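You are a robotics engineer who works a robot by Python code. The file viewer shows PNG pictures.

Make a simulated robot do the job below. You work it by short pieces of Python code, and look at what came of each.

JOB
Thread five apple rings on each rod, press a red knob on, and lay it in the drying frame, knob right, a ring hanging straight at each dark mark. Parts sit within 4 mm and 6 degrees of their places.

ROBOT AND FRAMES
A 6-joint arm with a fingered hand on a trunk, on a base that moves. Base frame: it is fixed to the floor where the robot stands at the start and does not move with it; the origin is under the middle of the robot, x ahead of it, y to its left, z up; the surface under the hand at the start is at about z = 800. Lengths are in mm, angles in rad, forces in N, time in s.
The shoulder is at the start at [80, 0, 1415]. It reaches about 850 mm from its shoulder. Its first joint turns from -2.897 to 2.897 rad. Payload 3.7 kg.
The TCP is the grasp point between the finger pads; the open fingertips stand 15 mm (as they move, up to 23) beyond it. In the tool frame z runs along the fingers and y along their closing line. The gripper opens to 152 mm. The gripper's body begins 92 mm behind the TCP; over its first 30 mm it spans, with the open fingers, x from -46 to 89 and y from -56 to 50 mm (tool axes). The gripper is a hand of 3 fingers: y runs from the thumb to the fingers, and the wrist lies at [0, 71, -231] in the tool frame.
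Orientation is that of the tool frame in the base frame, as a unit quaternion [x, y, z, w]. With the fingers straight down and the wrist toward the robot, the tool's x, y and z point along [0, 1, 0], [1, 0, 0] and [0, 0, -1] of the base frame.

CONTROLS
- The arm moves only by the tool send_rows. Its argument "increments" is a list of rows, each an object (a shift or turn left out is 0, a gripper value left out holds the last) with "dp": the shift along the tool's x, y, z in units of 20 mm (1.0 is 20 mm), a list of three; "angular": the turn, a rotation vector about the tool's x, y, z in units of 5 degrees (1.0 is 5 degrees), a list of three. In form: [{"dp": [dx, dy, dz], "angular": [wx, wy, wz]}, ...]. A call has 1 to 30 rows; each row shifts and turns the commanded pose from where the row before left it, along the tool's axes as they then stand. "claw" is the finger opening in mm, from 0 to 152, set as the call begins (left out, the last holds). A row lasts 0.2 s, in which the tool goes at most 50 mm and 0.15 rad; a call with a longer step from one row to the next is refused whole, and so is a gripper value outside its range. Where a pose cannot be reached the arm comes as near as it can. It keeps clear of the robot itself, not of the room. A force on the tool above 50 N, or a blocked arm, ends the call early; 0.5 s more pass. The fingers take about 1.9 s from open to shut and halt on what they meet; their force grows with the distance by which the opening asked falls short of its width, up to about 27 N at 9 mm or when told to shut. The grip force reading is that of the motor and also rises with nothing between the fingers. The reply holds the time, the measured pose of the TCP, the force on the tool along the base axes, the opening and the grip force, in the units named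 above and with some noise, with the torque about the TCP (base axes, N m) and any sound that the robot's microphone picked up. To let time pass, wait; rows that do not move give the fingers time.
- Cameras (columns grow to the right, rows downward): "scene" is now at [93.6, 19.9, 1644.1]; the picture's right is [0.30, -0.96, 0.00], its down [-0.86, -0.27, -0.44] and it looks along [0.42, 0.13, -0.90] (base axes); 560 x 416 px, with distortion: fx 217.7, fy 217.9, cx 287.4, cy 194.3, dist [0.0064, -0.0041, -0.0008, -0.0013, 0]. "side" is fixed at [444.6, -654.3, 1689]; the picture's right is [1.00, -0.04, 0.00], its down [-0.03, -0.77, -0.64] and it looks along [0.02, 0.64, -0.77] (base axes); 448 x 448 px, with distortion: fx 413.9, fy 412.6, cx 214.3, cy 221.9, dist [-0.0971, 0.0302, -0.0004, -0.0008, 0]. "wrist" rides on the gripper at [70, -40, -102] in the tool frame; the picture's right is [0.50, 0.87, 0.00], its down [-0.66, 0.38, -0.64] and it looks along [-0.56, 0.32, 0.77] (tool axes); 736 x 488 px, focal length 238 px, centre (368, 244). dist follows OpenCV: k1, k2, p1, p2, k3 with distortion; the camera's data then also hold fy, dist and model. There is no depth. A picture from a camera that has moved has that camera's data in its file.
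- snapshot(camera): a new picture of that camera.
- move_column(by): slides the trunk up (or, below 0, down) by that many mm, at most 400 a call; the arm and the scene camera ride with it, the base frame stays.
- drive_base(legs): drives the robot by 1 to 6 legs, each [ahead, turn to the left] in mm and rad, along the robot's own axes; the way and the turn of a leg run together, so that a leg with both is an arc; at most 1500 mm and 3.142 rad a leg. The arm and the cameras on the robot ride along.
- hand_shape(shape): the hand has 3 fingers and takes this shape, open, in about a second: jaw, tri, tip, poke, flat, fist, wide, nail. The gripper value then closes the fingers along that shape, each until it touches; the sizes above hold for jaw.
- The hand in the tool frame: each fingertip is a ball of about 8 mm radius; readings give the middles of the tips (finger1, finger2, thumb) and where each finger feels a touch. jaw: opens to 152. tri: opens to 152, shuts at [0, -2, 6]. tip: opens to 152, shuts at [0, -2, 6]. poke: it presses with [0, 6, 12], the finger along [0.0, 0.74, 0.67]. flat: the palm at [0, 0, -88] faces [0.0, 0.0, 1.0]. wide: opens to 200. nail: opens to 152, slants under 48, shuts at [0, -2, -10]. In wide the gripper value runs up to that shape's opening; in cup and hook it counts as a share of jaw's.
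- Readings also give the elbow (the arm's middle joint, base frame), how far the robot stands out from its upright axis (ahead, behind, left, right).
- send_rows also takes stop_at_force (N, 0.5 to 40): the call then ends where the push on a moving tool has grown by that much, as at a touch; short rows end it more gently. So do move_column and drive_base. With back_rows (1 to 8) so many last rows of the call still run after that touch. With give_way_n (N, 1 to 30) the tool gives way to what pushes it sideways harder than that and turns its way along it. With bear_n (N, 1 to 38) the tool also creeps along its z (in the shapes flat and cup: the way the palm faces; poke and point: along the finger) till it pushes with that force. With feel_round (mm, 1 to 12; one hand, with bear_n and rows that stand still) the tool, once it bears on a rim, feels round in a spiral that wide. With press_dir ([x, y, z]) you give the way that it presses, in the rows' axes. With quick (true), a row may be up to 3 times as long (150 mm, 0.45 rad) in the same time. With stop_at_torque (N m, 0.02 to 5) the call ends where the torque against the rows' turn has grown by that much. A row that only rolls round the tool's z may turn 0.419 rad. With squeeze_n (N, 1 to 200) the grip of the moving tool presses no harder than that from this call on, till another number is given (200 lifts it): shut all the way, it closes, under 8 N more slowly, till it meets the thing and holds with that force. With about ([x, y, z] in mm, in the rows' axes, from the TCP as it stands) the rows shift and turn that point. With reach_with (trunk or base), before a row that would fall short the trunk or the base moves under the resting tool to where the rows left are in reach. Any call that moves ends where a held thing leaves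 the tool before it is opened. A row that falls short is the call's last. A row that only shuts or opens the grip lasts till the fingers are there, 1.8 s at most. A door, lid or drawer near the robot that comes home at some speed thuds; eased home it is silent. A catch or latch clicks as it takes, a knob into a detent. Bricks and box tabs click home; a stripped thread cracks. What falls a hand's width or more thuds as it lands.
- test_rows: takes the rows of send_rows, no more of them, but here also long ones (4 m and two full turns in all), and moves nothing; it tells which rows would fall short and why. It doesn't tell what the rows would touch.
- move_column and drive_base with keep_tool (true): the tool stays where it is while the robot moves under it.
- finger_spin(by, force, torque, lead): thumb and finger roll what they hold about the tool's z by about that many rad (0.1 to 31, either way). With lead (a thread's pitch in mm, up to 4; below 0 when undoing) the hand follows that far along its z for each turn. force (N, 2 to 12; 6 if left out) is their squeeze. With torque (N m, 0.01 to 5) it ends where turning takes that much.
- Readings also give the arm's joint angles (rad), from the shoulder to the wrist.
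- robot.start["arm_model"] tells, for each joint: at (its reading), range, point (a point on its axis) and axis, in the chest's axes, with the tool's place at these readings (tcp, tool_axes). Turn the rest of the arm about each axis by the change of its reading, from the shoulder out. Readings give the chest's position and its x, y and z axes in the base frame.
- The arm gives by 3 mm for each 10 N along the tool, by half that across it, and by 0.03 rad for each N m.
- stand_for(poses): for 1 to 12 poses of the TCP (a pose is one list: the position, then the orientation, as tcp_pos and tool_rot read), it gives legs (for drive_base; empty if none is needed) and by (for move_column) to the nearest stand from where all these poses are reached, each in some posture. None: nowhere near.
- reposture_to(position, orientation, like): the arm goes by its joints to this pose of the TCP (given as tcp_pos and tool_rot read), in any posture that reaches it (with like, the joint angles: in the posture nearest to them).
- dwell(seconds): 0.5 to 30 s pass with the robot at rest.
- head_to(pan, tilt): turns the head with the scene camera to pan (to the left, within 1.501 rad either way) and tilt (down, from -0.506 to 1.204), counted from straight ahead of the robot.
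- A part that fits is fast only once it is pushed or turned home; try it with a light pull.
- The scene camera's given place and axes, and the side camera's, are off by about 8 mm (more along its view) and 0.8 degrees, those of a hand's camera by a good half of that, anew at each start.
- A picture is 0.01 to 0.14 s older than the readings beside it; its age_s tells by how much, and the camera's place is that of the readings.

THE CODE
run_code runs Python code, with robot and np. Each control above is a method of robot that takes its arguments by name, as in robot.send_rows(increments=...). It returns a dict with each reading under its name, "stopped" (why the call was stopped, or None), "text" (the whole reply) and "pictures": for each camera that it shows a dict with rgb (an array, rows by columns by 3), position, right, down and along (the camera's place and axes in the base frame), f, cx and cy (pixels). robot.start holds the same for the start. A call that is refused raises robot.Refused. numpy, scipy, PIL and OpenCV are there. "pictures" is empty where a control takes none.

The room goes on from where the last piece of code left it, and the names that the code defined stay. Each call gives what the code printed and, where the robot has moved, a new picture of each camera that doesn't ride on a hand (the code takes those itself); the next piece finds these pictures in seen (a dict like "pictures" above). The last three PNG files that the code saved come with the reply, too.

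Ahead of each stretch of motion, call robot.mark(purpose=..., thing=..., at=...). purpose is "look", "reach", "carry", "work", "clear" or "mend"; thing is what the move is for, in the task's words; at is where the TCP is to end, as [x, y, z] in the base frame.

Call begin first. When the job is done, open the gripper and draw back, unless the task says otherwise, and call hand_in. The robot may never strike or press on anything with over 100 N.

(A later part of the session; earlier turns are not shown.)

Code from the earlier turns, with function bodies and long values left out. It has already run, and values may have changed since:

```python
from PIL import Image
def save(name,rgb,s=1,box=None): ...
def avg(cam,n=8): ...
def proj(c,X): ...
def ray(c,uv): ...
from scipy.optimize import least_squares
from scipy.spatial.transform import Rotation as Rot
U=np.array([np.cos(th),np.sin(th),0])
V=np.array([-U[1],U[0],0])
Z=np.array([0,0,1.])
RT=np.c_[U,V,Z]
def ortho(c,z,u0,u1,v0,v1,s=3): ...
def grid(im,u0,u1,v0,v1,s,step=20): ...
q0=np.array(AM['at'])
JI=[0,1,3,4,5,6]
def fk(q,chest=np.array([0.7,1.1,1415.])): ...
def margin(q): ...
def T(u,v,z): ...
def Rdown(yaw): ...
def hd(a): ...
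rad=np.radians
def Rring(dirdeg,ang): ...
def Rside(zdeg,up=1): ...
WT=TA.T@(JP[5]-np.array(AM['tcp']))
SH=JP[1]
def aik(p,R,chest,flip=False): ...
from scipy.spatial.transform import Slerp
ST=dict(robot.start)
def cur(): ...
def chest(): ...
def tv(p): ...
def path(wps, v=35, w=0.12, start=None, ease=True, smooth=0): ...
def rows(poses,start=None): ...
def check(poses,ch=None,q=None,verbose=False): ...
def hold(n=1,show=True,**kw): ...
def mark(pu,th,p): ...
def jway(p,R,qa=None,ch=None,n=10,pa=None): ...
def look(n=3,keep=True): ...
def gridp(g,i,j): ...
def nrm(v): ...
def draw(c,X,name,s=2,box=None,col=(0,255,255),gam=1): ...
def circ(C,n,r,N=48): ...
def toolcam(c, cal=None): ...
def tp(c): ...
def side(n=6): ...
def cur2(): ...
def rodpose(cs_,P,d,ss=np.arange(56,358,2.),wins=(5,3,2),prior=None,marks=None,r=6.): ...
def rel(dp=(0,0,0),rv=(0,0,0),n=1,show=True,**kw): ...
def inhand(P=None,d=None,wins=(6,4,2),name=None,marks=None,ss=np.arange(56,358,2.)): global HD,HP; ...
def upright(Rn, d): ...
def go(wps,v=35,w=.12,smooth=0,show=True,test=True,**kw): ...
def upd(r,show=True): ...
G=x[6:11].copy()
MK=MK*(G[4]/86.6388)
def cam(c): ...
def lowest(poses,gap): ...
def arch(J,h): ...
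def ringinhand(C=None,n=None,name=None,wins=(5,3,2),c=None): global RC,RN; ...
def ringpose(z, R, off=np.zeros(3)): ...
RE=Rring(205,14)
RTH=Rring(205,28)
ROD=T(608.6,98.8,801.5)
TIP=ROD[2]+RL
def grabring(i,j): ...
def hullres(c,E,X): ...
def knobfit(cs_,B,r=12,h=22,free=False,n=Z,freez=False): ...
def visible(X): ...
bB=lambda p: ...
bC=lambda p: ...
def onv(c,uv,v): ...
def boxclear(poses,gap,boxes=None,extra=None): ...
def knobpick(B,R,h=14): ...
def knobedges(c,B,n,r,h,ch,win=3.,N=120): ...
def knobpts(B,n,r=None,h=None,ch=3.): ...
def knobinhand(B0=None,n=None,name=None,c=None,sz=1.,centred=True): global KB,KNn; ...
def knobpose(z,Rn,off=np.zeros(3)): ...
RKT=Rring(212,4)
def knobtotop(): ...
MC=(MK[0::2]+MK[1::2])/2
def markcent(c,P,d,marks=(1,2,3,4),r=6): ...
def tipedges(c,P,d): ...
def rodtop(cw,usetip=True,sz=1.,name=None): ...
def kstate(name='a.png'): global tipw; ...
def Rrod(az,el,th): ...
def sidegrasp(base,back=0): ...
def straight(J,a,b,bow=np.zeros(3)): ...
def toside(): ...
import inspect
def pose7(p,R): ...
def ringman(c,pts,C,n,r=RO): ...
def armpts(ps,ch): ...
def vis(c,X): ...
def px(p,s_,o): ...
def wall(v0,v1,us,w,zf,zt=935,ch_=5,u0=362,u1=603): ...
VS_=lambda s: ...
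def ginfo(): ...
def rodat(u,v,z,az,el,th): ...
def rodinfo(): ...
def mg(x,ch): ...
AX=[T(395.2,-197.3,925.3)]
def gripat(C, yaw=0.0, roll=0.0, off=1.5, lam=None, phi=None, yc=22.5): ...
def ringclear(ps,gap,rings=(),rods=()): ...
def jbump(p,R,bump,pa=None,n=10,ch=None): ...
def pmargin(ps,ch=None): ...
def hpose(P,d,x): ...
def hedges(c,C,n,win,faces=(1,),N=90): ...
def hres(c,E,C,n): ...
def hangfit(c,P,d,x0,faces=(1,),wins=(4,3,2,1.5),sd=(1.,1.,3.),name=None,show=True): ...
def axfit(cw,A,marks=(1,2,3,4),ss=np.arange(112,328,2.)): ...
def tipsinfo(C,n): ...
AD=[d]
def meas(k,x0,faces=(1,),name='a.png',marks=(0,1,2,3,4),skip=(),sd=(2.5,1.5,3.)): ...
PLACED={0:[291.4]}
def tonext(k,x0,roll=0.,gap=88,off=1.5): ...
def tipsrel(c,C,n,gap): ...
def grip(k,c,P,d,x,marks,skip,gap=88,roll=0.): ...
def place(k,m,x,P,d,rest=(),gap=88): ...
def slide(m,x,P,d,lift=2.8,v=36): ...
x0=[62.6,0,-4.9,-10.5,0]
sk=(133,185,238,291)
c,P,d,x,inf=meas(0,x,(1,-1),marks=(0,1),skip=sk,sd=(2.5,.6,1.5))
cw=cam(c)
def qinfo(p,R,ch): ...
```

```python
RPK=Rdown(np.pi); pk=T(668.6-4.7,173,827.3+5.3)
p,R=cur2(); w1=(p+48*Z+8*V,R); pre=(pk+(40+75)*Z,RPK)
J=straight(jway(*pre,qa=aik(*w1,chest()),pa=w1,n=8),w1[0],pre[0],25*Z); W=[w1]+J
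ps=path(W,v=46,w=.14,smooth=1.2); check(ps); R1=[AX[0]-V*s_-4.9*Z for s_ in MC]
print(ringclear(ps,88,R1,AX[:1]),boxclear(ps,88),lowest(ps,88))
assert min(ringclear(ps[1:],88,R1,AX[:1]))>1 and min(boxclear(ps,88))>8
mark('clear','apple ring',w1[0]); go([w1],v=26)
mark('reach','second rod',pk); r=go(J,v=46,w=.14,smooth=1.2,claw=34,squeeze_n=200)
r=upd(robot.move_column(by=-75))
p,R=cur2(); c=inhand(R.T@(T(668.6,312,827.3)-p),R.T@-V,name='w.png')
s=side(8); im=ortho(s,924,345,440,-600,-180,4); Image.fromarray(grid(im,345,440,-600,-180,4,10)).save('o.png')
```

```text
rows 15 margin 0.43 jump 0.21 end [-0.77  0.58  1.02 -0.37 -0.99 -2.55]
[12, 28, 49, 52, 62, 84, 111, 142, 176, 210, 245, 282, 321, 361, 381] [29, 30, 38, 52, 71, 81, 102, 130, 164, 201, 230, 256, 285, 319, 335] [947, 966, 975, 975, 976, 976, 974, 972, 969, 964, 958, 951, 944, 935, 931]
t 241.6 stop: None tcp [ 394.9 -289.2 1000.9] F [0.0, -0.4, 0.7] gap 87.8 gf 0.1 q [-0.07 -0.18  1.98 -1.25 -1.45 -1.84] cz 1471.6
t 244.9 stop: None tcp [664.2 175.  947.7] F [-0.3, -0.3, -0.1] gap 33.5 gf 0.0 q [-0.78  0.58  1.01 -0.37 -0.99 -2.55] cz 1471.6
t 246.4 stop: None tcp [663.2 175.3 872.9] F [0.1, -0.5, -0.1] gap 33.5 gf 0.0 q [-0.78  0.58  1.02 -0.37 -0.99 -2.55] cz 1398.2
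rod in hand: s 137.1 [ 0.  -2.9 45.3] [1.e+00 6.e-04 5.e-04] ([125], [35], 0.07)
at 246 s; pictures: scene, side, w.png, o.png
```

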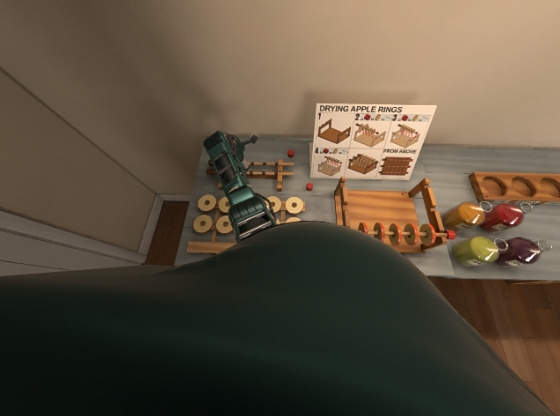

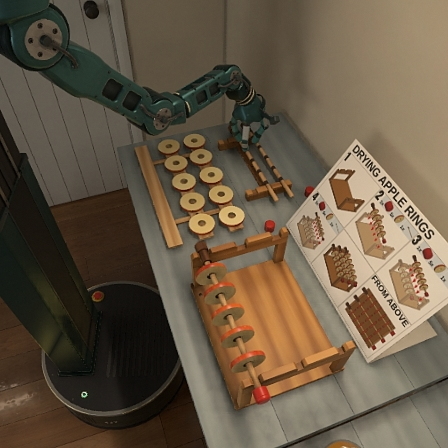

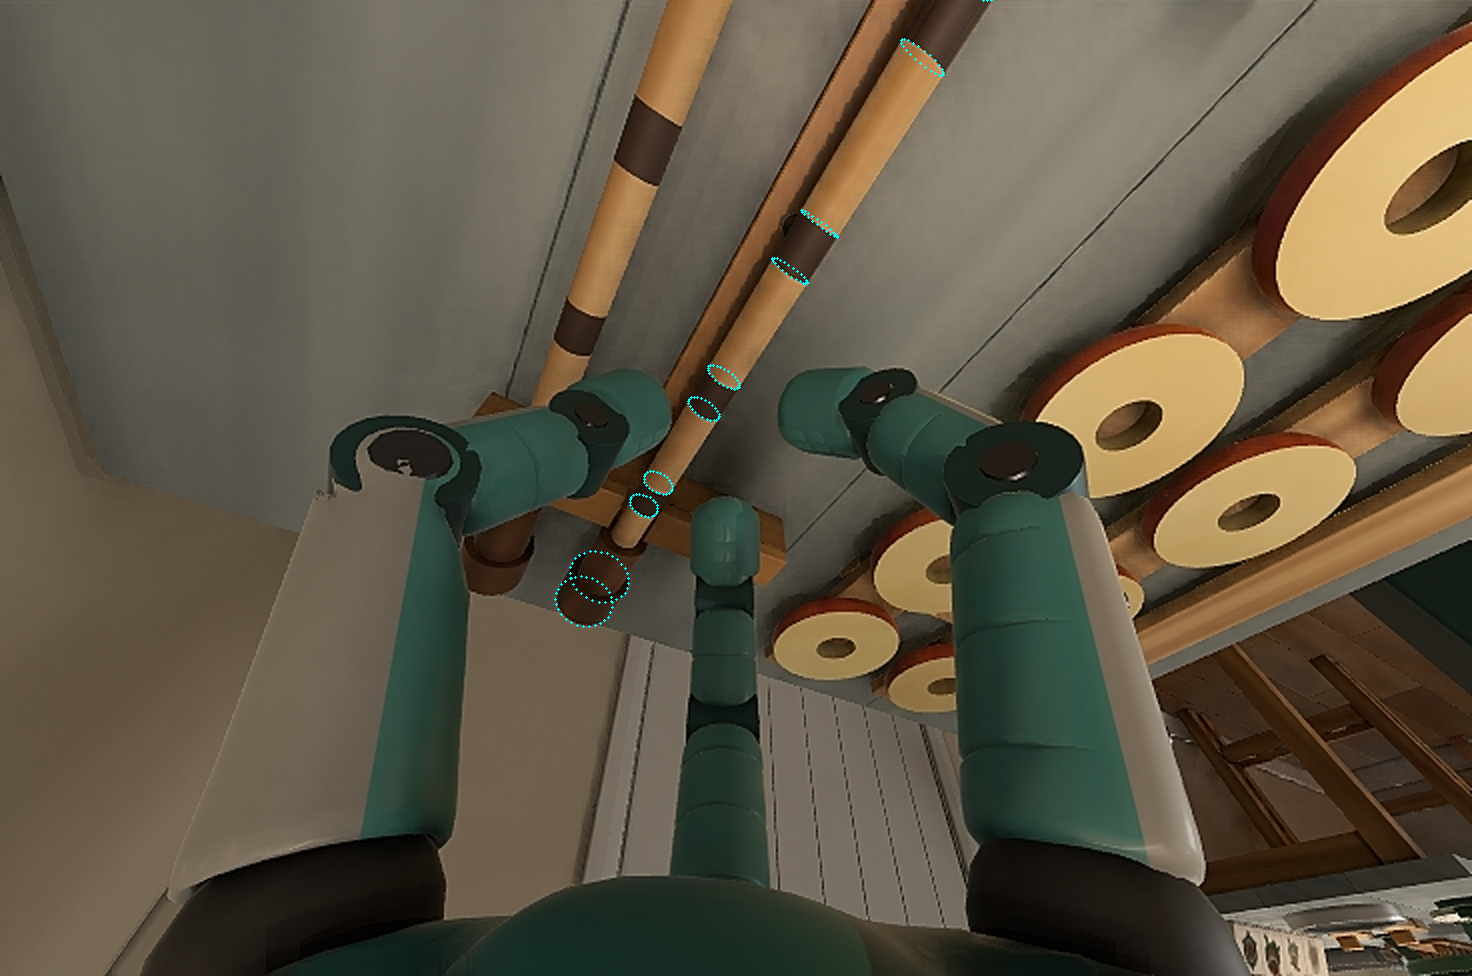

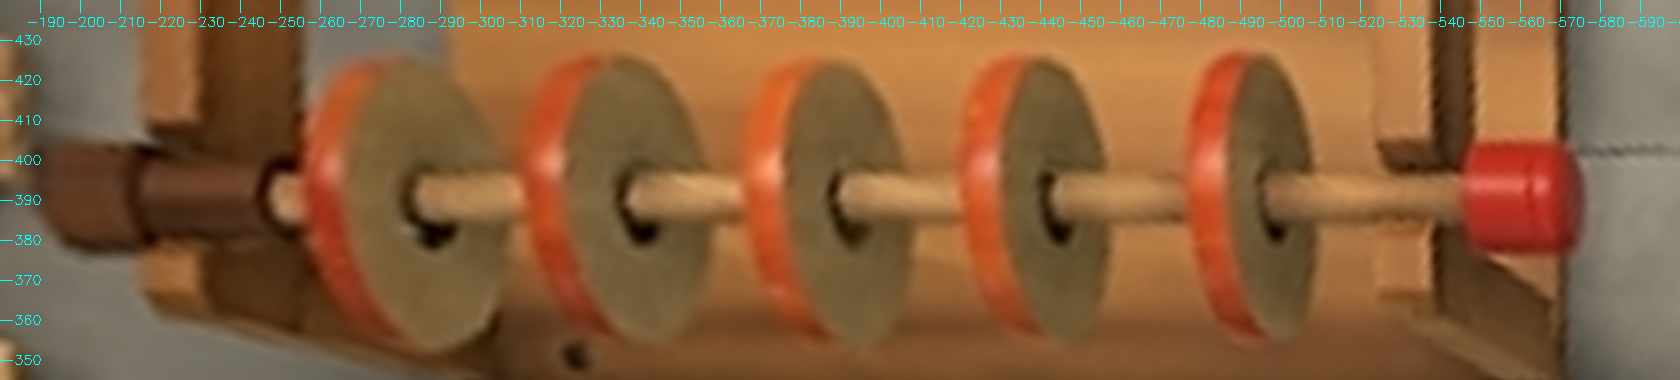

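```python
def seat(ss=np.arange(56,358,2.),marks=None,want=(-5.2,5.0)):
    for it in range(2):
        s0,g,Q=ginfo(); e=np.array([0,g[1]-want[0],g[2]-want[1]])
        if abs(e[1])<1.6 and abs(e[2])<.8: return
        rel(e); inhand(HP-e,HD,ss=ss,marks=marks)
e=np.array([0,2.3,40.3]); r=rel(e*.8,n=2) if False else None
p,R=cur2(); r=go([(p+R@e,R)],v=16)
c=inhand(HP-e,HD); seat()
```

```text
t 247.5 stop: None tcp [660.4 175.9 831.8] F [1.0, 0.1, 0.3] gap 33.5 gf 0.1 q [-0.78  0.61  0.81 -0.43 -0.83 -2.45] cz 1398.2
rod in hand: s 136.8 [ 0.  -5.6  5. ] [1.0e+00 5.0e-04 1.1e-03] ([128], [31], 0.08)
at 248 s; pictures: scene, side
```

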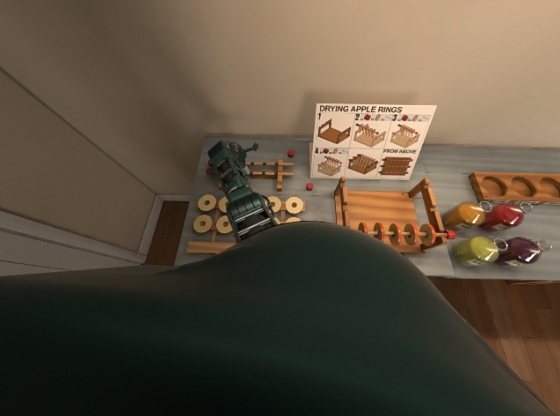

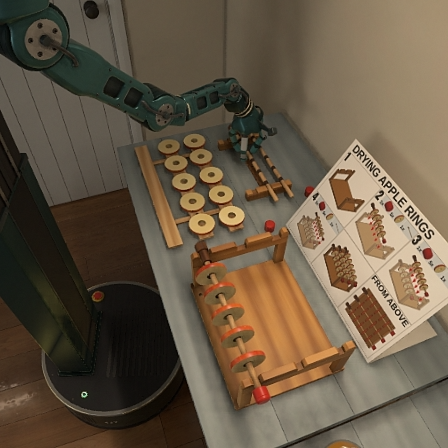

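```python
r=hold(2,claw=0,squeeze_n=10); print(ST['fingertips'])
c=inhand()
def standpose(base,zdeg=-42):
    R=upright(Rside(zdeg),HD); return base-R@HP,R
def tostand(base,zdeg=-42,lift=(60,150)):
    p,R=cur2(); w1=(p+lift[0]*Z,R); w2=(p+lift[1]*Z-25*U,R); st_=standpose(base+22*Z,zdeg)
    W=[w1,w2]+jway(*st_,qa=aik(*w2,chest()),pa=w2,n=10); ps=path(W,v=36,w=.12,smooth=1.2); check(ps)
    print('head',[tv(a_+B_@HP).round().astype(int).tolist() for a_,B_ in ps[::2]]); print('tip',[tv(a_+B_@(HP+362*HD)).round().astype(int).tolist() for a_,B_ in ps[::2]]); print(lowest(ps,14))
    return W
W=tostand(T(610,100,801.5),-36,(55,120))
```

```text
t 249.0 stop: None tcp [660.7 175.9 831.7] F [0.7, 0.4, 1.2] gap 12.7 gf 7.5 q [-0.78  0.61  0.81 -0.43 -0.82 -2.45] cz 1398.2
   > mean force: [-0.2, 0.24, 0.2]
   > touch: [-, [-8.8, -1.4, 6.4], [-0.1, -12.8, 5.3]]
[[15.2, 9.0, 6.2], [-8.7, 4.9, 8.0], [0.5, -18.9, 7.6]]
rod in hand: s 136.2 [ 0.  -6.9  4.3] [9.999e-01 1.230e-02 8.000e-04] ([108], [30], 0.08)
rows 20 margin 0.21 jump 0.19 end [-1.12  0.07  1.24 -1.82 -0.79 -2.8 ]
head [[669, 312, 845], [657, 311, 912], [643, 293, 921], [639, 254, 878], [634, 215, 847], [630, 179, 828], [626, 149, 818], [621, 126, 815], [617, 110, 817], [611, 102, 822]]
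tip [[665, -50, 845], [653, -51, 912], [642, -67, 958], [644, -91, 989], [648, -99, 1027], [651, -90, 1069], [651, -65, 1109], [646, -25, 1143], [635, 26, 1169], [616, 85, 1183]]
[833, 867, 900, 919, 921, 910, 902, 896, 893, 893, 895, 898, 898, 898, 899, 900, 902, 904, 905, 905]
at 249 s; pictures: scene, side
```

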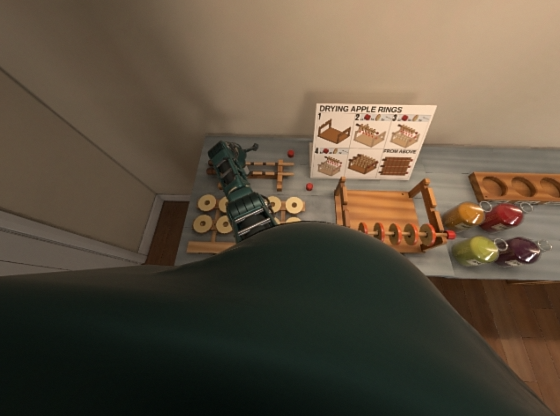

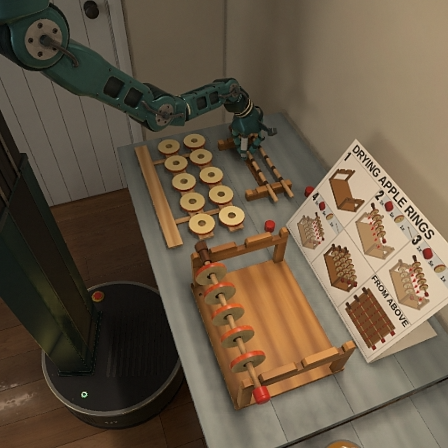

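```python
c=inhand()
def tostand(base,zdeg=-42,lift=(60,150),h=26):
    p,R=cur2(); w0=(p+14*Z,R); w1=(p+lift[0]*Z,R); w2=(p+lift[1]*Z-25*U,R); st_=standpose(base+22*Z,zdeg)
    W=[w1,w2]+arch(jway(*st_,qa=aik(*w2,chest()),pa=w2,n=10),h); ps=path(W,v=36,w=.12,smooth=1.2); check(ps)
    hd_=np.array([tv(a_+B_@HP) for a_,B_ in ps]); print('head',hd_[::2].round().astype(int).tolist()); assert hd_[3:,2].min()>820
    return W
B0=T(610,100,801.5); W=tostand(B0,-38,(55,120))
assert abs(ginfo()[1][2]-4.8)<1.3
mark('carry','second rod',standpose(B0,-38)[0]); r=go(W,v=36,w=.12,smooth=1.2); print(ST['fingertips'])
c=inhand(name='w.png',wins=(9,6,4,2)); rodinfo()
```

```text
rod in hand: s 136.2 [ 0.  -6.9  4.3] [9.999e-01 1.230e-02 9.000e-04] ([106], [29], 0.08)
rows 20 margin 0.15 jump 0.19 end [-1.13  0.1   1.21 -1.81 -0.84 -2.8 ]
head [[669, 312, 845], [657, 311, 912], [642, 294, 927], [637, 255, 893], [632, 216, 868], [627, 181, 851], [623, 151, 840], [619, 127, 832], [615, 111, 827], [611, 102, 824]]
t 253.5 stop: None tcp [604.4  93.3 963.6] F [2.5, -3.3, 9.5] gap 0.2 gf 9.6 q [-1.13  0.11  1.21 -1.82 -0.85 -2.76] cz 1397.3
   > touch: [[30.4, 10.2, -19.7], -, [-5.0, -37.9, -47.1]]
[[5.2, 3.4, 7.7], [-6.0, 3.2, 7.1], [0.8, -7.7, 5.5]]
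rod in hand: s 662.8 [  0.  -20.1  -6.4] [ 0.8015 -0.2142 -0.5582] ([5], [0], 0.01)
grasp [611.4 113.4 964.5] head [ 816.8 -210.1  423.7] knob [705.3 -34.4 717.4] az 122.4 el 54.7
at 254 s; pictures: scene, side, w.png
```

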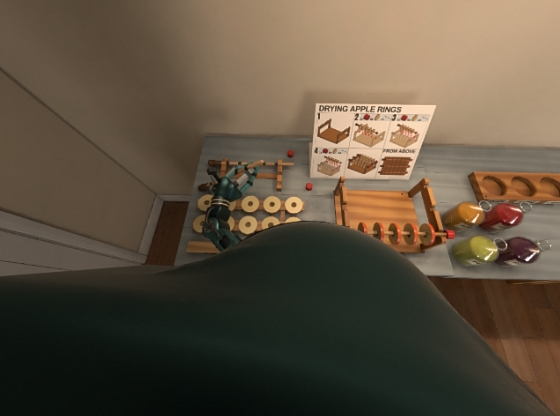

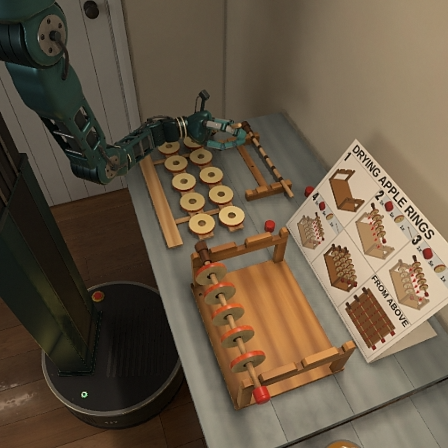

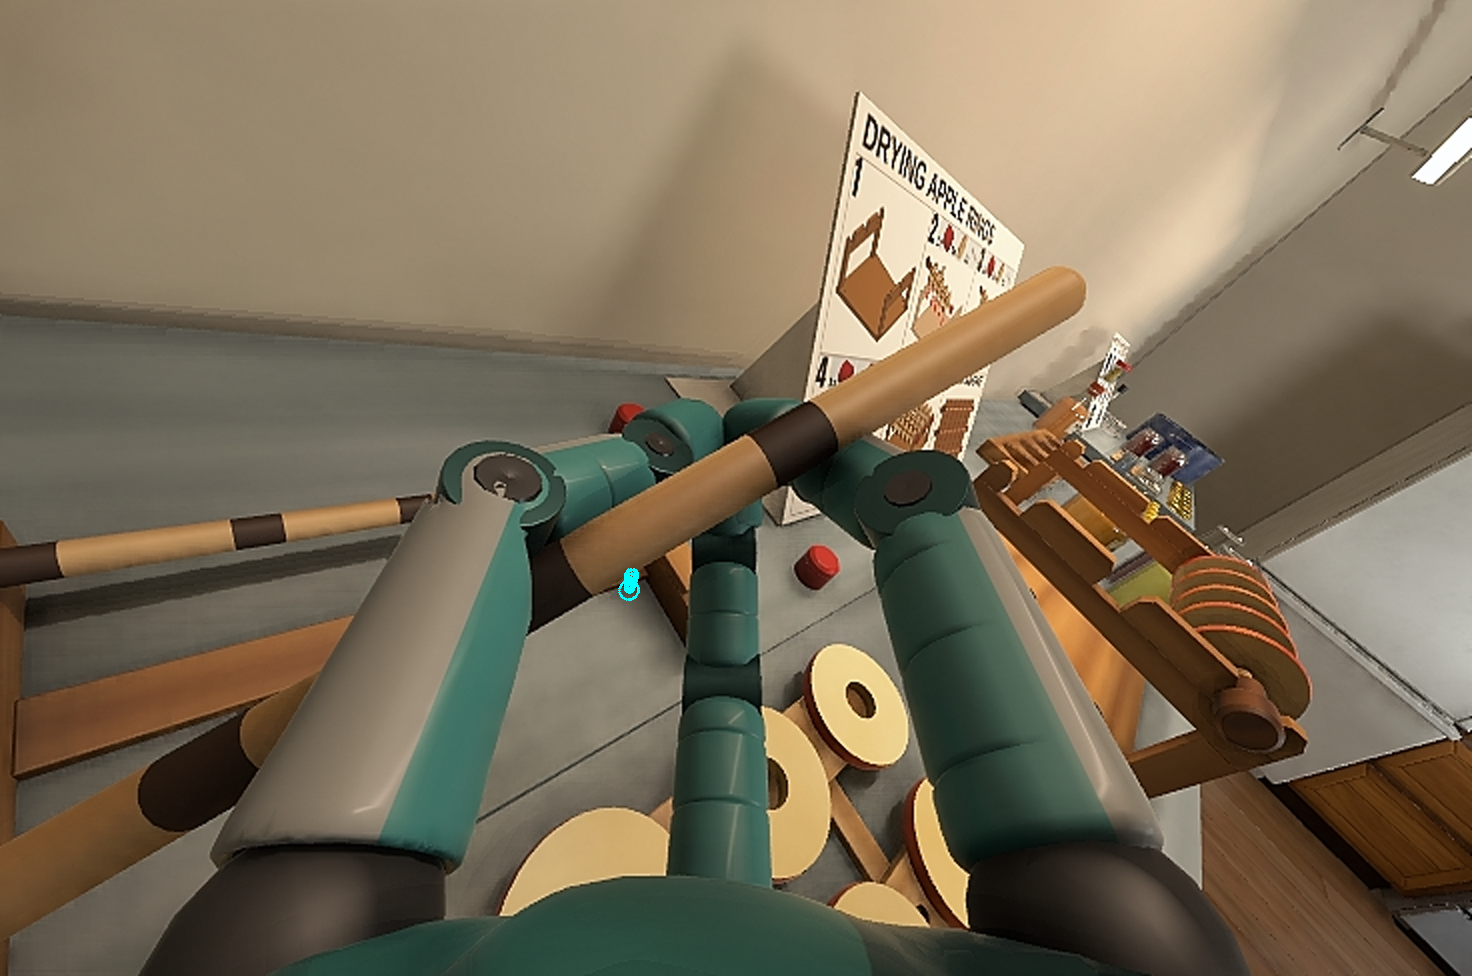

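```python
print(ST['text'])
c=look(); ct=toolcam(c); cw=cam(c)
def markray(cc,uvs,ss_):
    # rod from the image places of mark middles
    D=ray(cc,np.array(uvs,float)); O=cc['position']
    def f(x):
        P_=x[:3]; d_=nrm(x[3:]); return np.r_[(proj(cc,P_+np.array(ss_)[:,None]*d_)-np.array(uvs)).ravel(),(np.linalg.norm(x[3:])-1)*10]
    best=None
    for t0 in (60,100,150):
        a_=O+D[0]*t0; b_=O+D[-1]*100; d_=nrm(b_-a_); s_=least_squares(f,np.r_[a_-d_*ss_[0],d_])
        if best is None or s_.cost<best.cost: best=s_
    return best.x[:3],nrm(best.x[3:]),best.cost
P,d,co=markray(cw,[(100,385),(268,294),(397,222),(538,138)],[185.4,237.8,290.2,361]); print(tv(P),d@RT,co)
P,d,info=rodpose([cw],P,d,ss=np.arange(140,356,2.),wins=(5,3,2),marks=(2,3,4)); print(tv(P),d@RT,info,tv(P+362*d))
p,R=tp(c); HP,HD=R.T@(P-p),R.T@d; print([(s_,(HP+s_*HD).round().tolist()) for s_ in (200,240,260,290,362)])
X=np.concatenate([circ(P+d*s_,d,6,16) for s_ in MK]+[circ(P,d,14,30),circ(P+22*d,d,14,30),circ(P+52*d,d,10,30)])
draw(cw,X,'w.png',2); s=side(); draw(s,X,'s.png',7,(140,70,310,220)); sc=avg('scene',6); save('sc.png',sc['rgb'],8,(180,130,320,260))
```

```text
clock: 253.5
tcp_pos: [553.0, 261.1, 963.6]
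tool_rot: [0.696, -0.15, 0.691, 0.124]
ft_force: [2.5, -3.3, 9.5]
wrist_torque: [1.66, 0.3, -0.41]
finger_gap: 0.2
grasp_force: 9.6
shape: jaw
fingertips: [[5.2, 3.4, 7.7], [-6.0, 3.2, 7.1], [0.8, -7.7, 5.5]]
touch: [[30.4, 10.2, -19.7], -, [-5.0, -37.9, -47.1]]
joint angles: [-1.126, 0.108, 0.0, 1.211, -1.815, -0.853, -2.759]
elbow: [211.5, 65.1, 1062.3]
trunk travel left (down, up): [-758.0, 82.0]
robot x, y, heading: [97.8, 2.0, -0.003]
stands out: [476.0, 268.0, 365.0, 304.0]
chest position: [97.4, -2.4, 1397.3]
chest axes: [[1.0, 0.001, 0.0004], [-0.001, 1.0, 0.0016], [-0.0004, -0.0016, 1.0]]
head pan, tilt: [0.3, 1.117]
[597.5 334.7 811.3] [-0.04449666 -0.77343194  0.63231565] 9.570172056482393
[597.3 333.  809.6] [-0.03744109 -0.77900755  0.62589567] ([85], [23], 0.15) [ 583.7   51.  1036.2]
[(200, [-32.0, -55.0, -62.0]), (240, [-6.0, -31.0, -44.0]), (260, [8.0, -19.0, -35.0]), (290, [27.0, -0.0, -21.0]), (362, [74.0, 43.0, 11.0])]
at 254 s; pictures: w.png, s.png, sc.png
```

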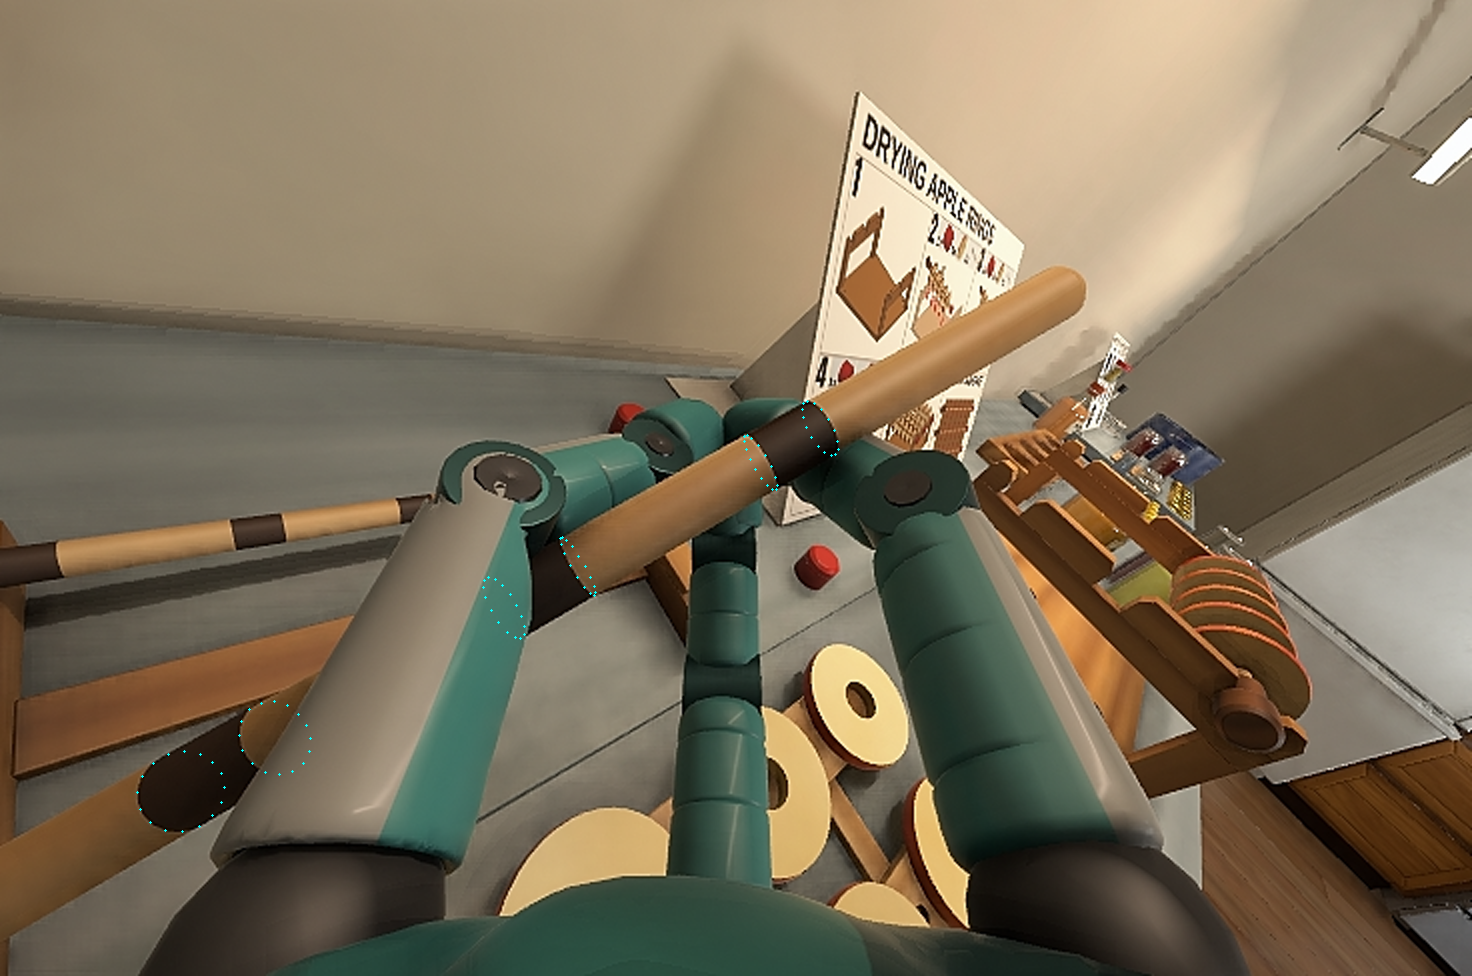

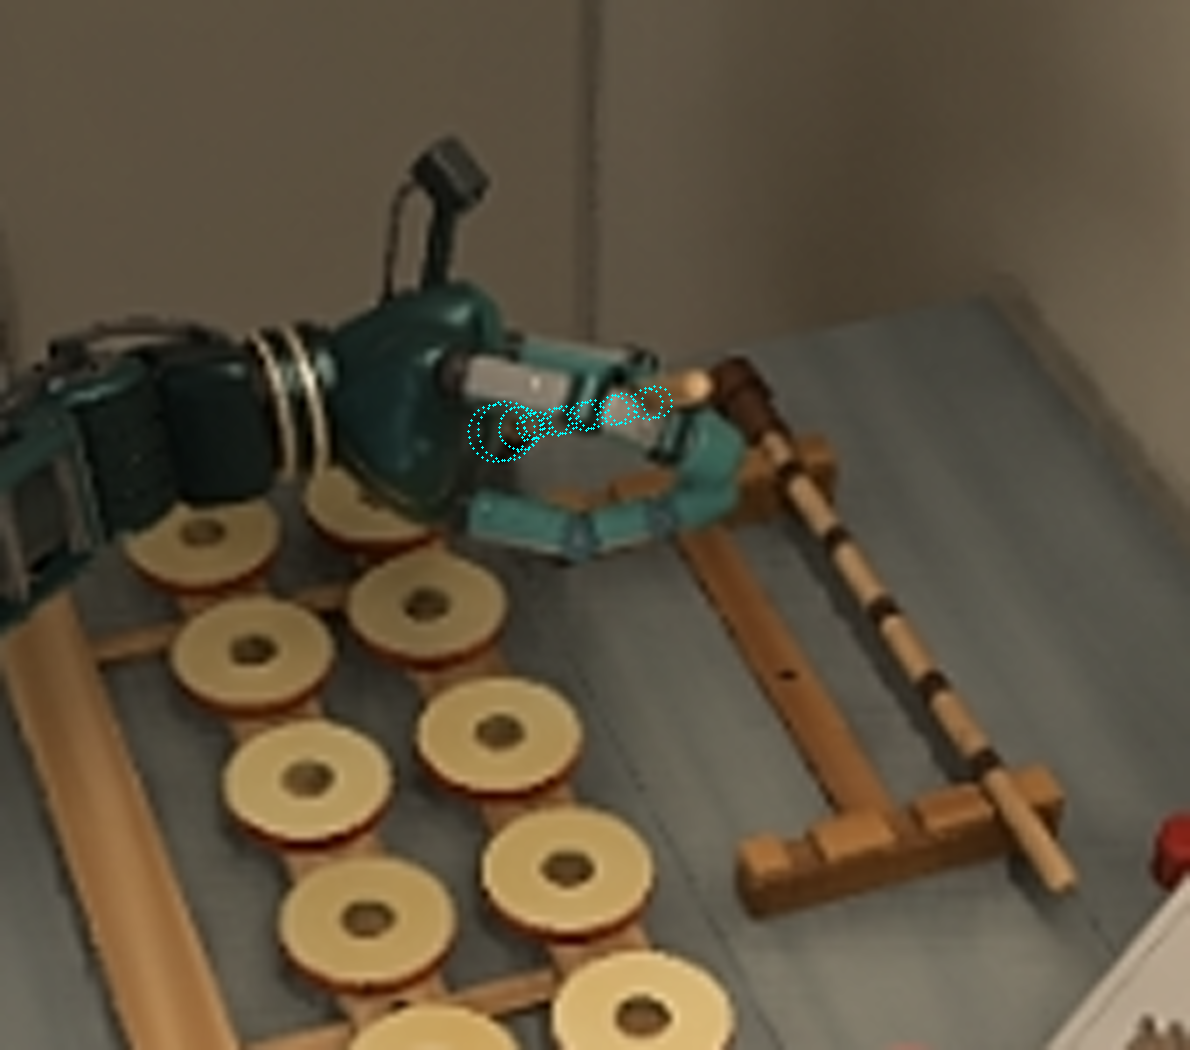

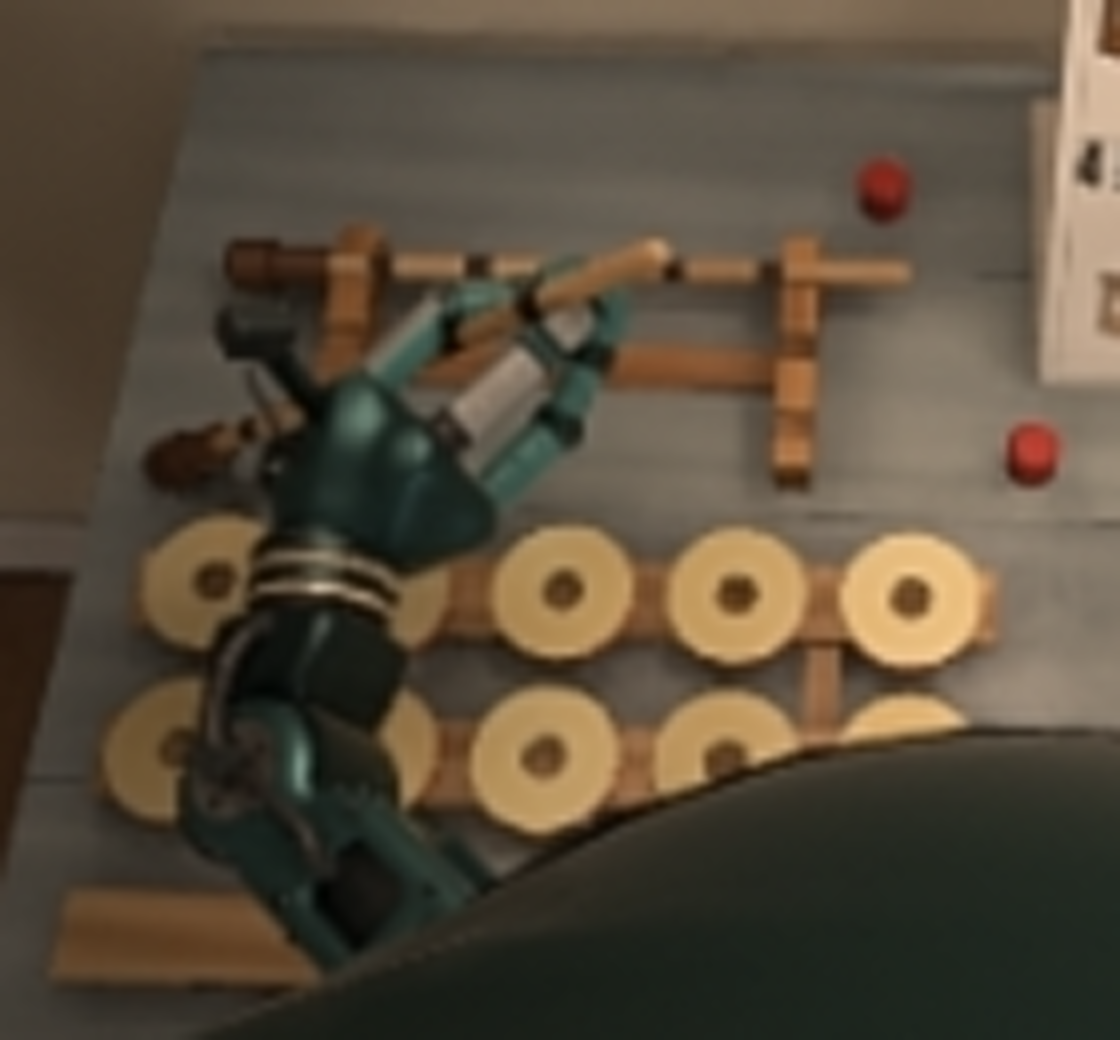

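```python
H=P.copy(); d0=d.copy(); p,R=cur2()
def cage(H,az,el,th,gy,gz,sc_=258):
    R=Rrod(az,el,th); return H+R[:,0]*sc_-R@np.array([0,gy,gz]),R
def rod_in(pose,H,dd): return pose[1].T@(H-pose[0]),pose[1].T@dd
def handdist(pose,H,dd,gap=0):
    # distance of the rod's surface from each finger's links
    r_=8+gap/2; kn=40+.42*r_; P_,d_=rod_in(pose,H,dd); out=[]
    for a_ in rad([30,150,270]):
        e=np.array([np.cos(a_),np.sin(a_),0]); nodes=[(r_*e+[0,0,6],8.5),((r_+9)*e+[0,0,-10],9.5),(kn*e+[0,0,-40],10),(40*e+[0,0,-88],10)]; m=1e9
        for (A_,ra),(B_,rb) in zip(nodes[:-1],nodes[1:]):
            for t in np.linspace(0,1,12):
                X=A_+(B_-A_)*t; m=min(m,np.linalg.norm(np.cross(X-P_,d_))-6-(ra+(rb-ra)*t))
        out.append(round(m,1))
    return out
print('now',handdist((p,R),H,d0))
az0=np.degrees(np.arctan2(d0@V,d0@U)); el0=np.degrees(np.arcsin(d0[2])); print(az0,el0)
w1=cage(H,az0,el0,62,-2,-36); print(tv(w1[0]),Rot.from_matrix(w1[1]@R.T).magnitude())
Cc=H+d0*262; sl=Slerp([0,1],Rot.from_matrix([R,w1[1]])); g0=R.T@(Cc-p); g1=w1[1].T@(Cc-w1[0]); print(g0,g1)
Wm=[(Cc-sl(t).as_matrix()@(g0+(g1-g0)*t),sl(t).as_matrix()) for t in np.linspace(0,1,7)[1:]]
for w_ in Wm: print(tv(w_[0]),handdist(w_,H,d0),qinfo(*w_,chest()))
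for a_ in ((-86,27,40,-1,-26),(-80,16,12,-3,-18),(-77.2,13,4,-3,-17)):
    w_=cage(H,*a_); print(a_,tv(w_[0]),handdist(w_,H,w_[1][:,0]),qinfo(*w_,chest()),lowest([w_],0))
```

```text
now [np.float64(-2.7), np.float64(25.9), np.float64(-3.3)]
-92.7516638727389 38.747957818123865
[617.8 118.9 956.5] 0.8682351428926212
[  8.8394772  -17.41520554 -34.87193316] [  4.  -2. -36.]
[606.4  97.6 960.3] [np.float64(-1.5), np.float64(25.3), np.float64(0.5)] (0.37, [-0.52, 0.1, 1.25, -2.49, -0.32, -2.03])
[609.  101.9 957.8] [np.float64(-0.3), np.float64(23.9), np.float64(3.1)] (0.31, [-0.51, 0.09, 1.29, -2.55, -0.3, -1.83])
[611.4 106.2 956.2] [np.float64(0.8), np.float64(21.0), np.float64(5.7)] (0.24, [-0.5, 0.07, 1.32, -2.62, -0.29, -1.63])
[613.7 110.6 955.5] [np.float64(2.0), np.float64(16.6), np.float64(8.2)] (0.17, [-0.49, 0.06, 1.36, -2.69, -0.29, -1.42])
[615.9 114.9 955.6] [np.float64(3.1), np.float64(10.9), np.float64(10.6)] (0.1, [-0.48, 0.04, 1.39, -2.76, -0.29, -1.21])
[617.8 118.9 956.5] [np.float64(4.3), np.float64(4.3), np.float64(12.8)] (0.03, [-0.46, 0.03, 1.43, -2.83, -0.29, -1.0])
(-86, 27, 40, -1, -26) [629.8  95.5 908.4] [np.float64(-0.5), np.float64(-0.5), np.float64(7.1)] (0.02, [-0.33, 0.07, 1.51, -0.31, -0.17, 2.98]) [888]
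(-80, 16, 12, -3, -18) [642.   84.  863.2] [np.float64(-1.8), np.float64(-1.8), np.float64(0.6)] (0.37, [-0.14, 0.27, 1.39, 0.13, -0.73, 2.63]) [844]
(-77.2, 13, 4, -3, -17) [652.   83.7 850.9] [np.float64(-2.1), np.float64(-2.1), np.float64(0.2)] (0.45, [-0.09, 0.38, 1.24, 0.19, -0.84, 2.56]) [833]
at 254 s; pictures: none, as the robot has not moved
```

```python
AZ_,EL_=az0,el0
f_=fk(q0,np.zeros(3)); Ww=f_[0]+f_[1]@WT-SH; az0=np.arctan2(Ww[1],Ww[0]); print(az0)
print(aik(*cur(),chest()).round(2),ST['joint angles'])
for w_ in Wm: print(tv(w_[0]),qinfo(*w_,chest()))
for a_ in ((-86,27,40,-1,-28),(-80,16,12,-3,-21),(-77.2,13,4,-3,-20)):
    w_=cage(H,*a_); print(a_,tv(w_[0]),[float(v) for v in handdist(w_,H,w_[1][:,0])],qinfo(*w_,chest()),lowest([w_],0))
```

```text
0.8875319693224671
[-1.13  0.11  0.    1.22 -1.81 -0.85 -2.77] [-1.126, 0.108, 0.0, 1.211, -1.815, -0.853, -2.759]
[606.4  97.6 960.3] (0.37, [-1.13, 0.1, 1.25, -1.82, -0.83, -2.63])
[609.  101.9 957.8] (0.51, [-1.12, 0.09, 1.29, -1.84, -0.81, -2.49])
[611.4 106.2 956.2] (0.65, [-1.11, 0.07, 1.32, -1.86, -0.79, -2.35])
[613.7 110.6 955.5] (0.79, [-1.1, 0.06, 1.36, -1.89, -0.78, -2.21])
[615.9 114.9 955.6] (0.95, [-1.09, 0.04, 1.39, -1.91, -0.76, -2.06])
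[617.8 118.9 956.5] (0.92, [-1.07, 0.03, 1.43, -1.94, -0.75, -1.9])
(-86, 27, 40, -1, -28) [631.2  94.9 907. ] [0.3, 0.3, 8.4] (0.76, [-0.93, 0.07, 1.5, -1.32, -0.67, -2.24]) [887]
(-80, 16, 12, -3, -21) [642.7  83.3 860.3] [-0.6, -0.6, 2.3] (0.2, [-0.75, 0.27, 1.38, -0.54, -0.85, -2.8]) [841]
(-77.2, 13, 4, -3, -20) [652.4  83.1 848. ] [-1.0, -1.0, 1.7] (0.08, [-0.69, 0.38, 1.23, -0.38, -0.89, -2.92]) [830]
at 254 s; pictures: none, as the robot has not moved
```

```python
mark('mend','second rod',Wm[-1][0])
r=go(Wm,v=20,w=.11); print(ST['wrist_torque'])
c=look(); cw=cam(c); P,d,info=rodpose([cw],H,d0,ss=np.arange(100,356,2.),wins=(12,8,5,3,2)); print(tv(P),d@RT,info,tv(P+362*d))
p,R=tp(c); HP,HD=R.T@(P-p),R.T@d; print(ginfo()[:2],HD)
X=np.concatenate([circ(P+d*s_,d,6,16) for s_ in MK]+[circ(P,d,14,30),circ(P+22*d,d,14,30),circ(P+52*d,d,10,30)])
draw(cw,X,'w.png',2); s=side(); draw(s,X,'s.png',7,(140,70,310,220))
```

```text
t 255.8 stop: None tcp [618.7 121.6 950.1] F [-0.5, -0.1, 0.4] gap 0.2 gf 4.5 q [-1.07  0.02  1.42 -1.94 -0.72 -1.94] cz 1398.9
[0.05, -0.02, 0.01]
[597.9 354.6 812.5] [ 0.01072409 -0.86544778  0.50088435] ([56], [17], 0.71) [601.8  41.3 993.8]
(np.float64(269.57084420798), array([  0.        ,  10.39435125, -11.81717785])) [0.97969857 0.16211901 0.11793274]
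at 256 s; pictures: scene, side, w.png, s.png
```

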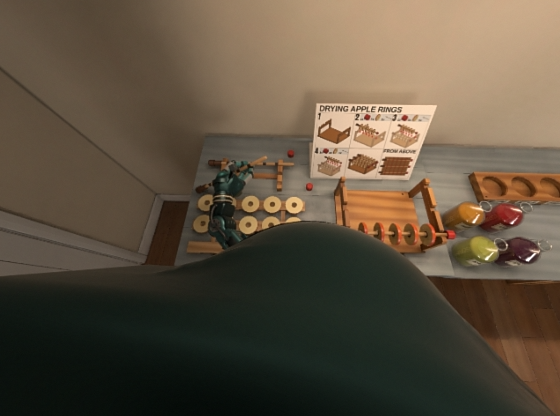

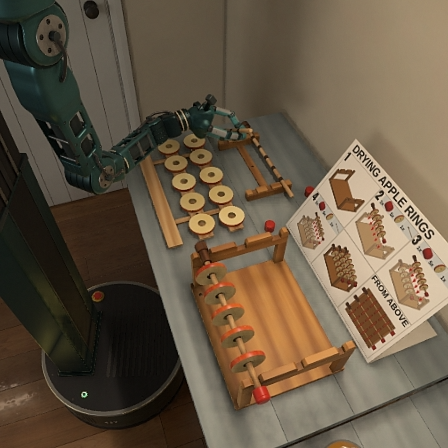

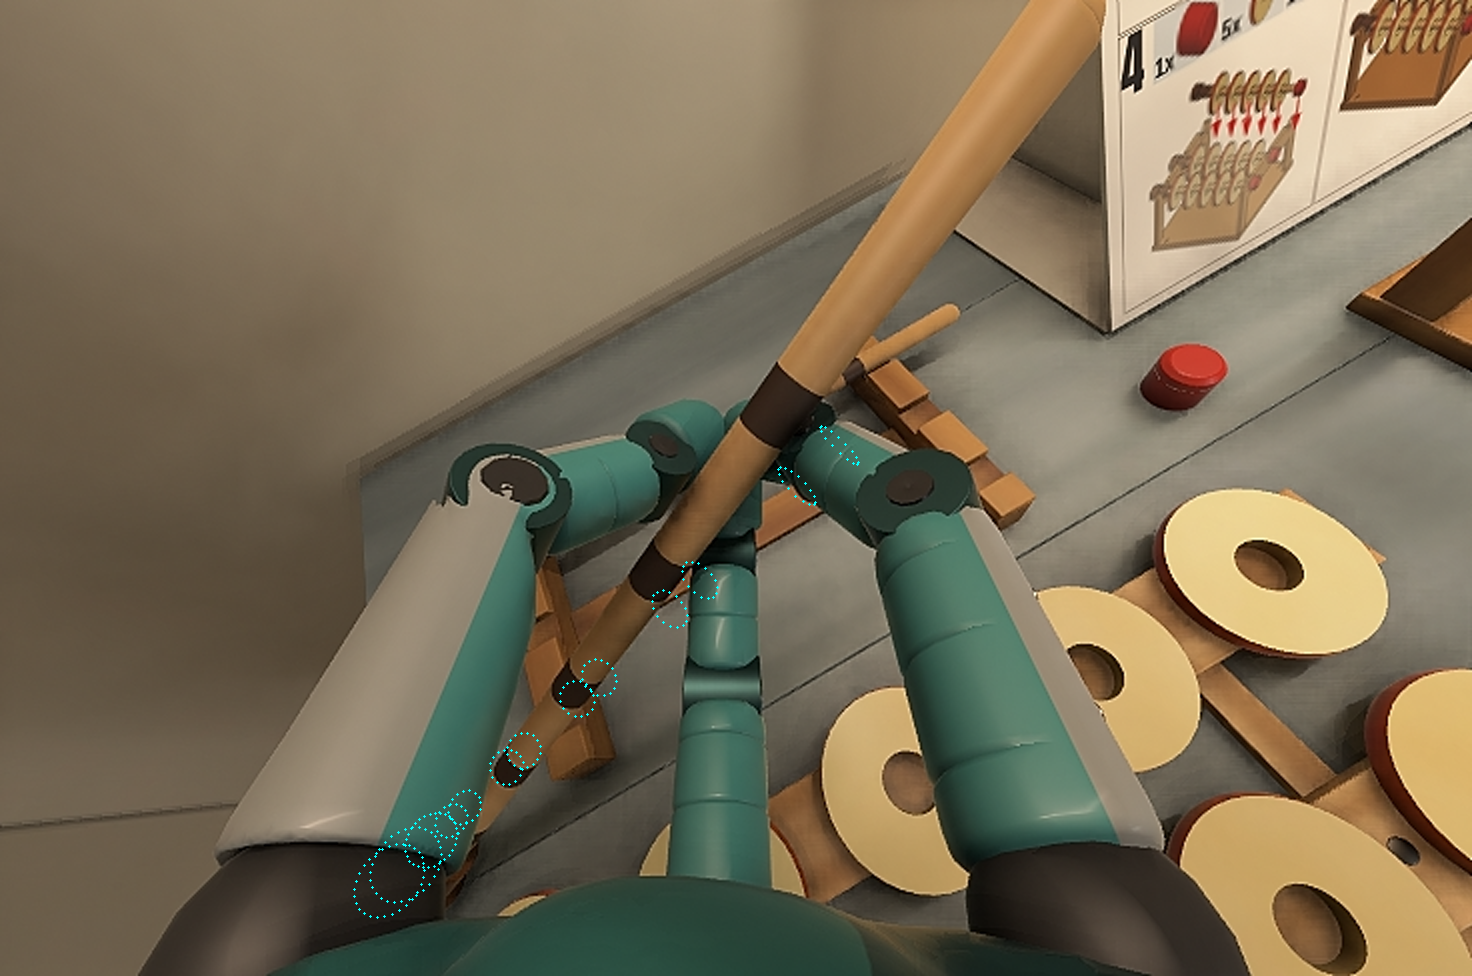

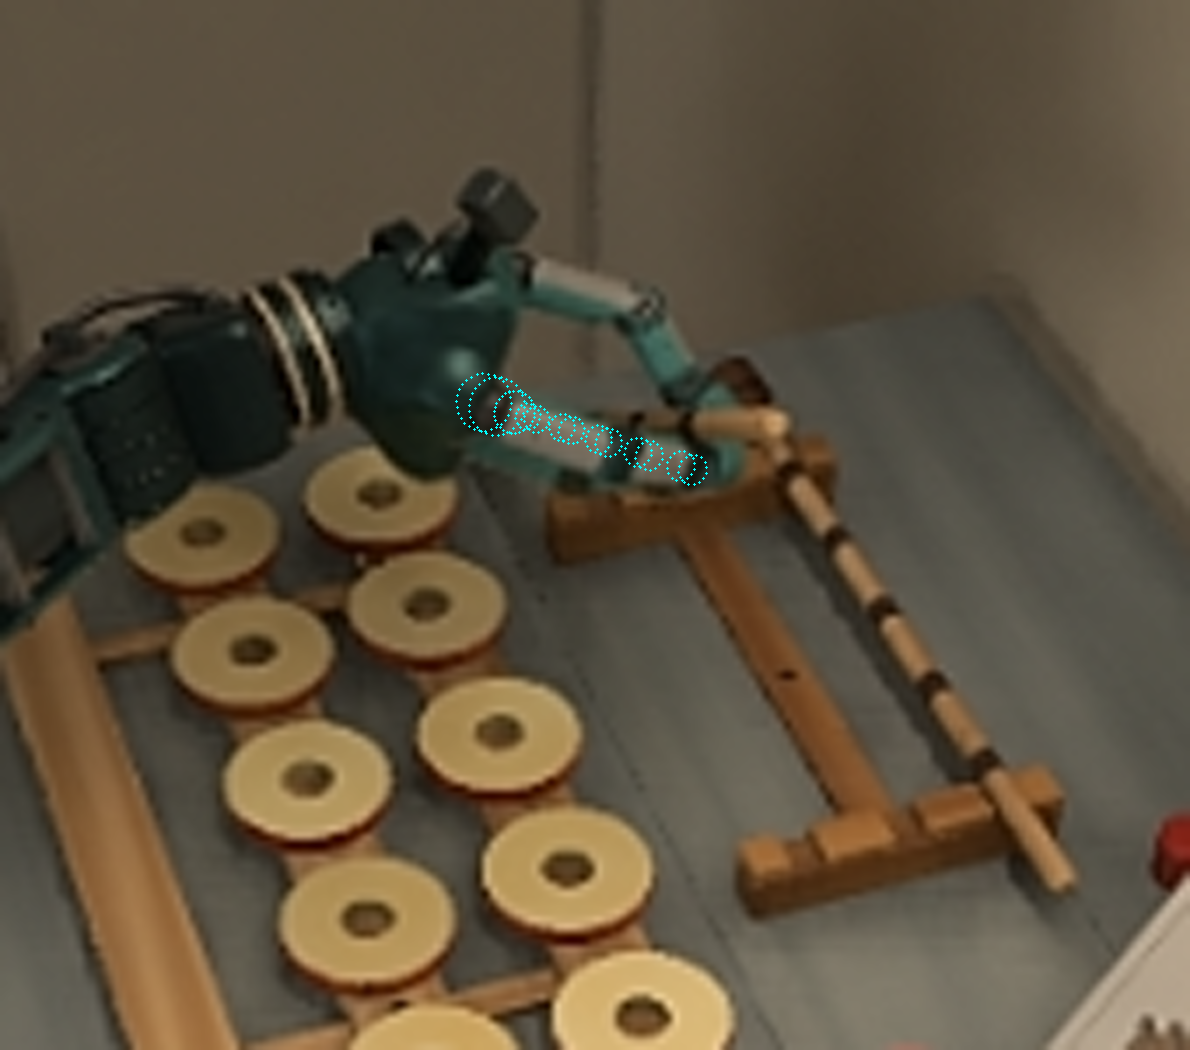

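```python
P,d,co=markray(cw,[(255,385),(286.5,344),(327.5,287.5),(390,202.5)],[133,185.4,237.8,290.2]); print(tv(P),d@RT,co)
P,d,info=rodpose([cw],P,d,ss=np.arange(100,350,2.),wins=(4,3,2),marks=(1,2,3,4)); print(tv(P),d@RT,info,tv(P+362*d))
p,R=tp(c); HP,HD=R.T@(P-p),R.T@d; print(ginfo()[:2],HD,'az',np.degrees(np.arctan2(d@V,d@U)),'el',np.degrees(np.arcsin(d[2])))
X=np.concatenate([circ(P+d*s_,d,6,16) for s_ in MK]+[circ(P,d,14,30),circ(P+22*d,d,14,30),circ(P+52*d,d,10,30)])
draw(cw,X,'w.png',2)
```

```text
[583.5 343.5 812.4] [ 0.07494214 -0.81411861  0.57584248] 0.5312984111464737
[585.8 343.6 809.6] [ 0.08165681 -0.81976268  0.56685211] ([145], [40], 0.12) [ 615.3   46.9 1014.8]
(np.float64(260.7173915523797), array([  0.        ,  -4.04693255, -12.94176258])) [0.98850952 0.05763391 0.13973996] az -84.31151466006156 el 34.53100393383904
at 256 s; pictures: w.png
```

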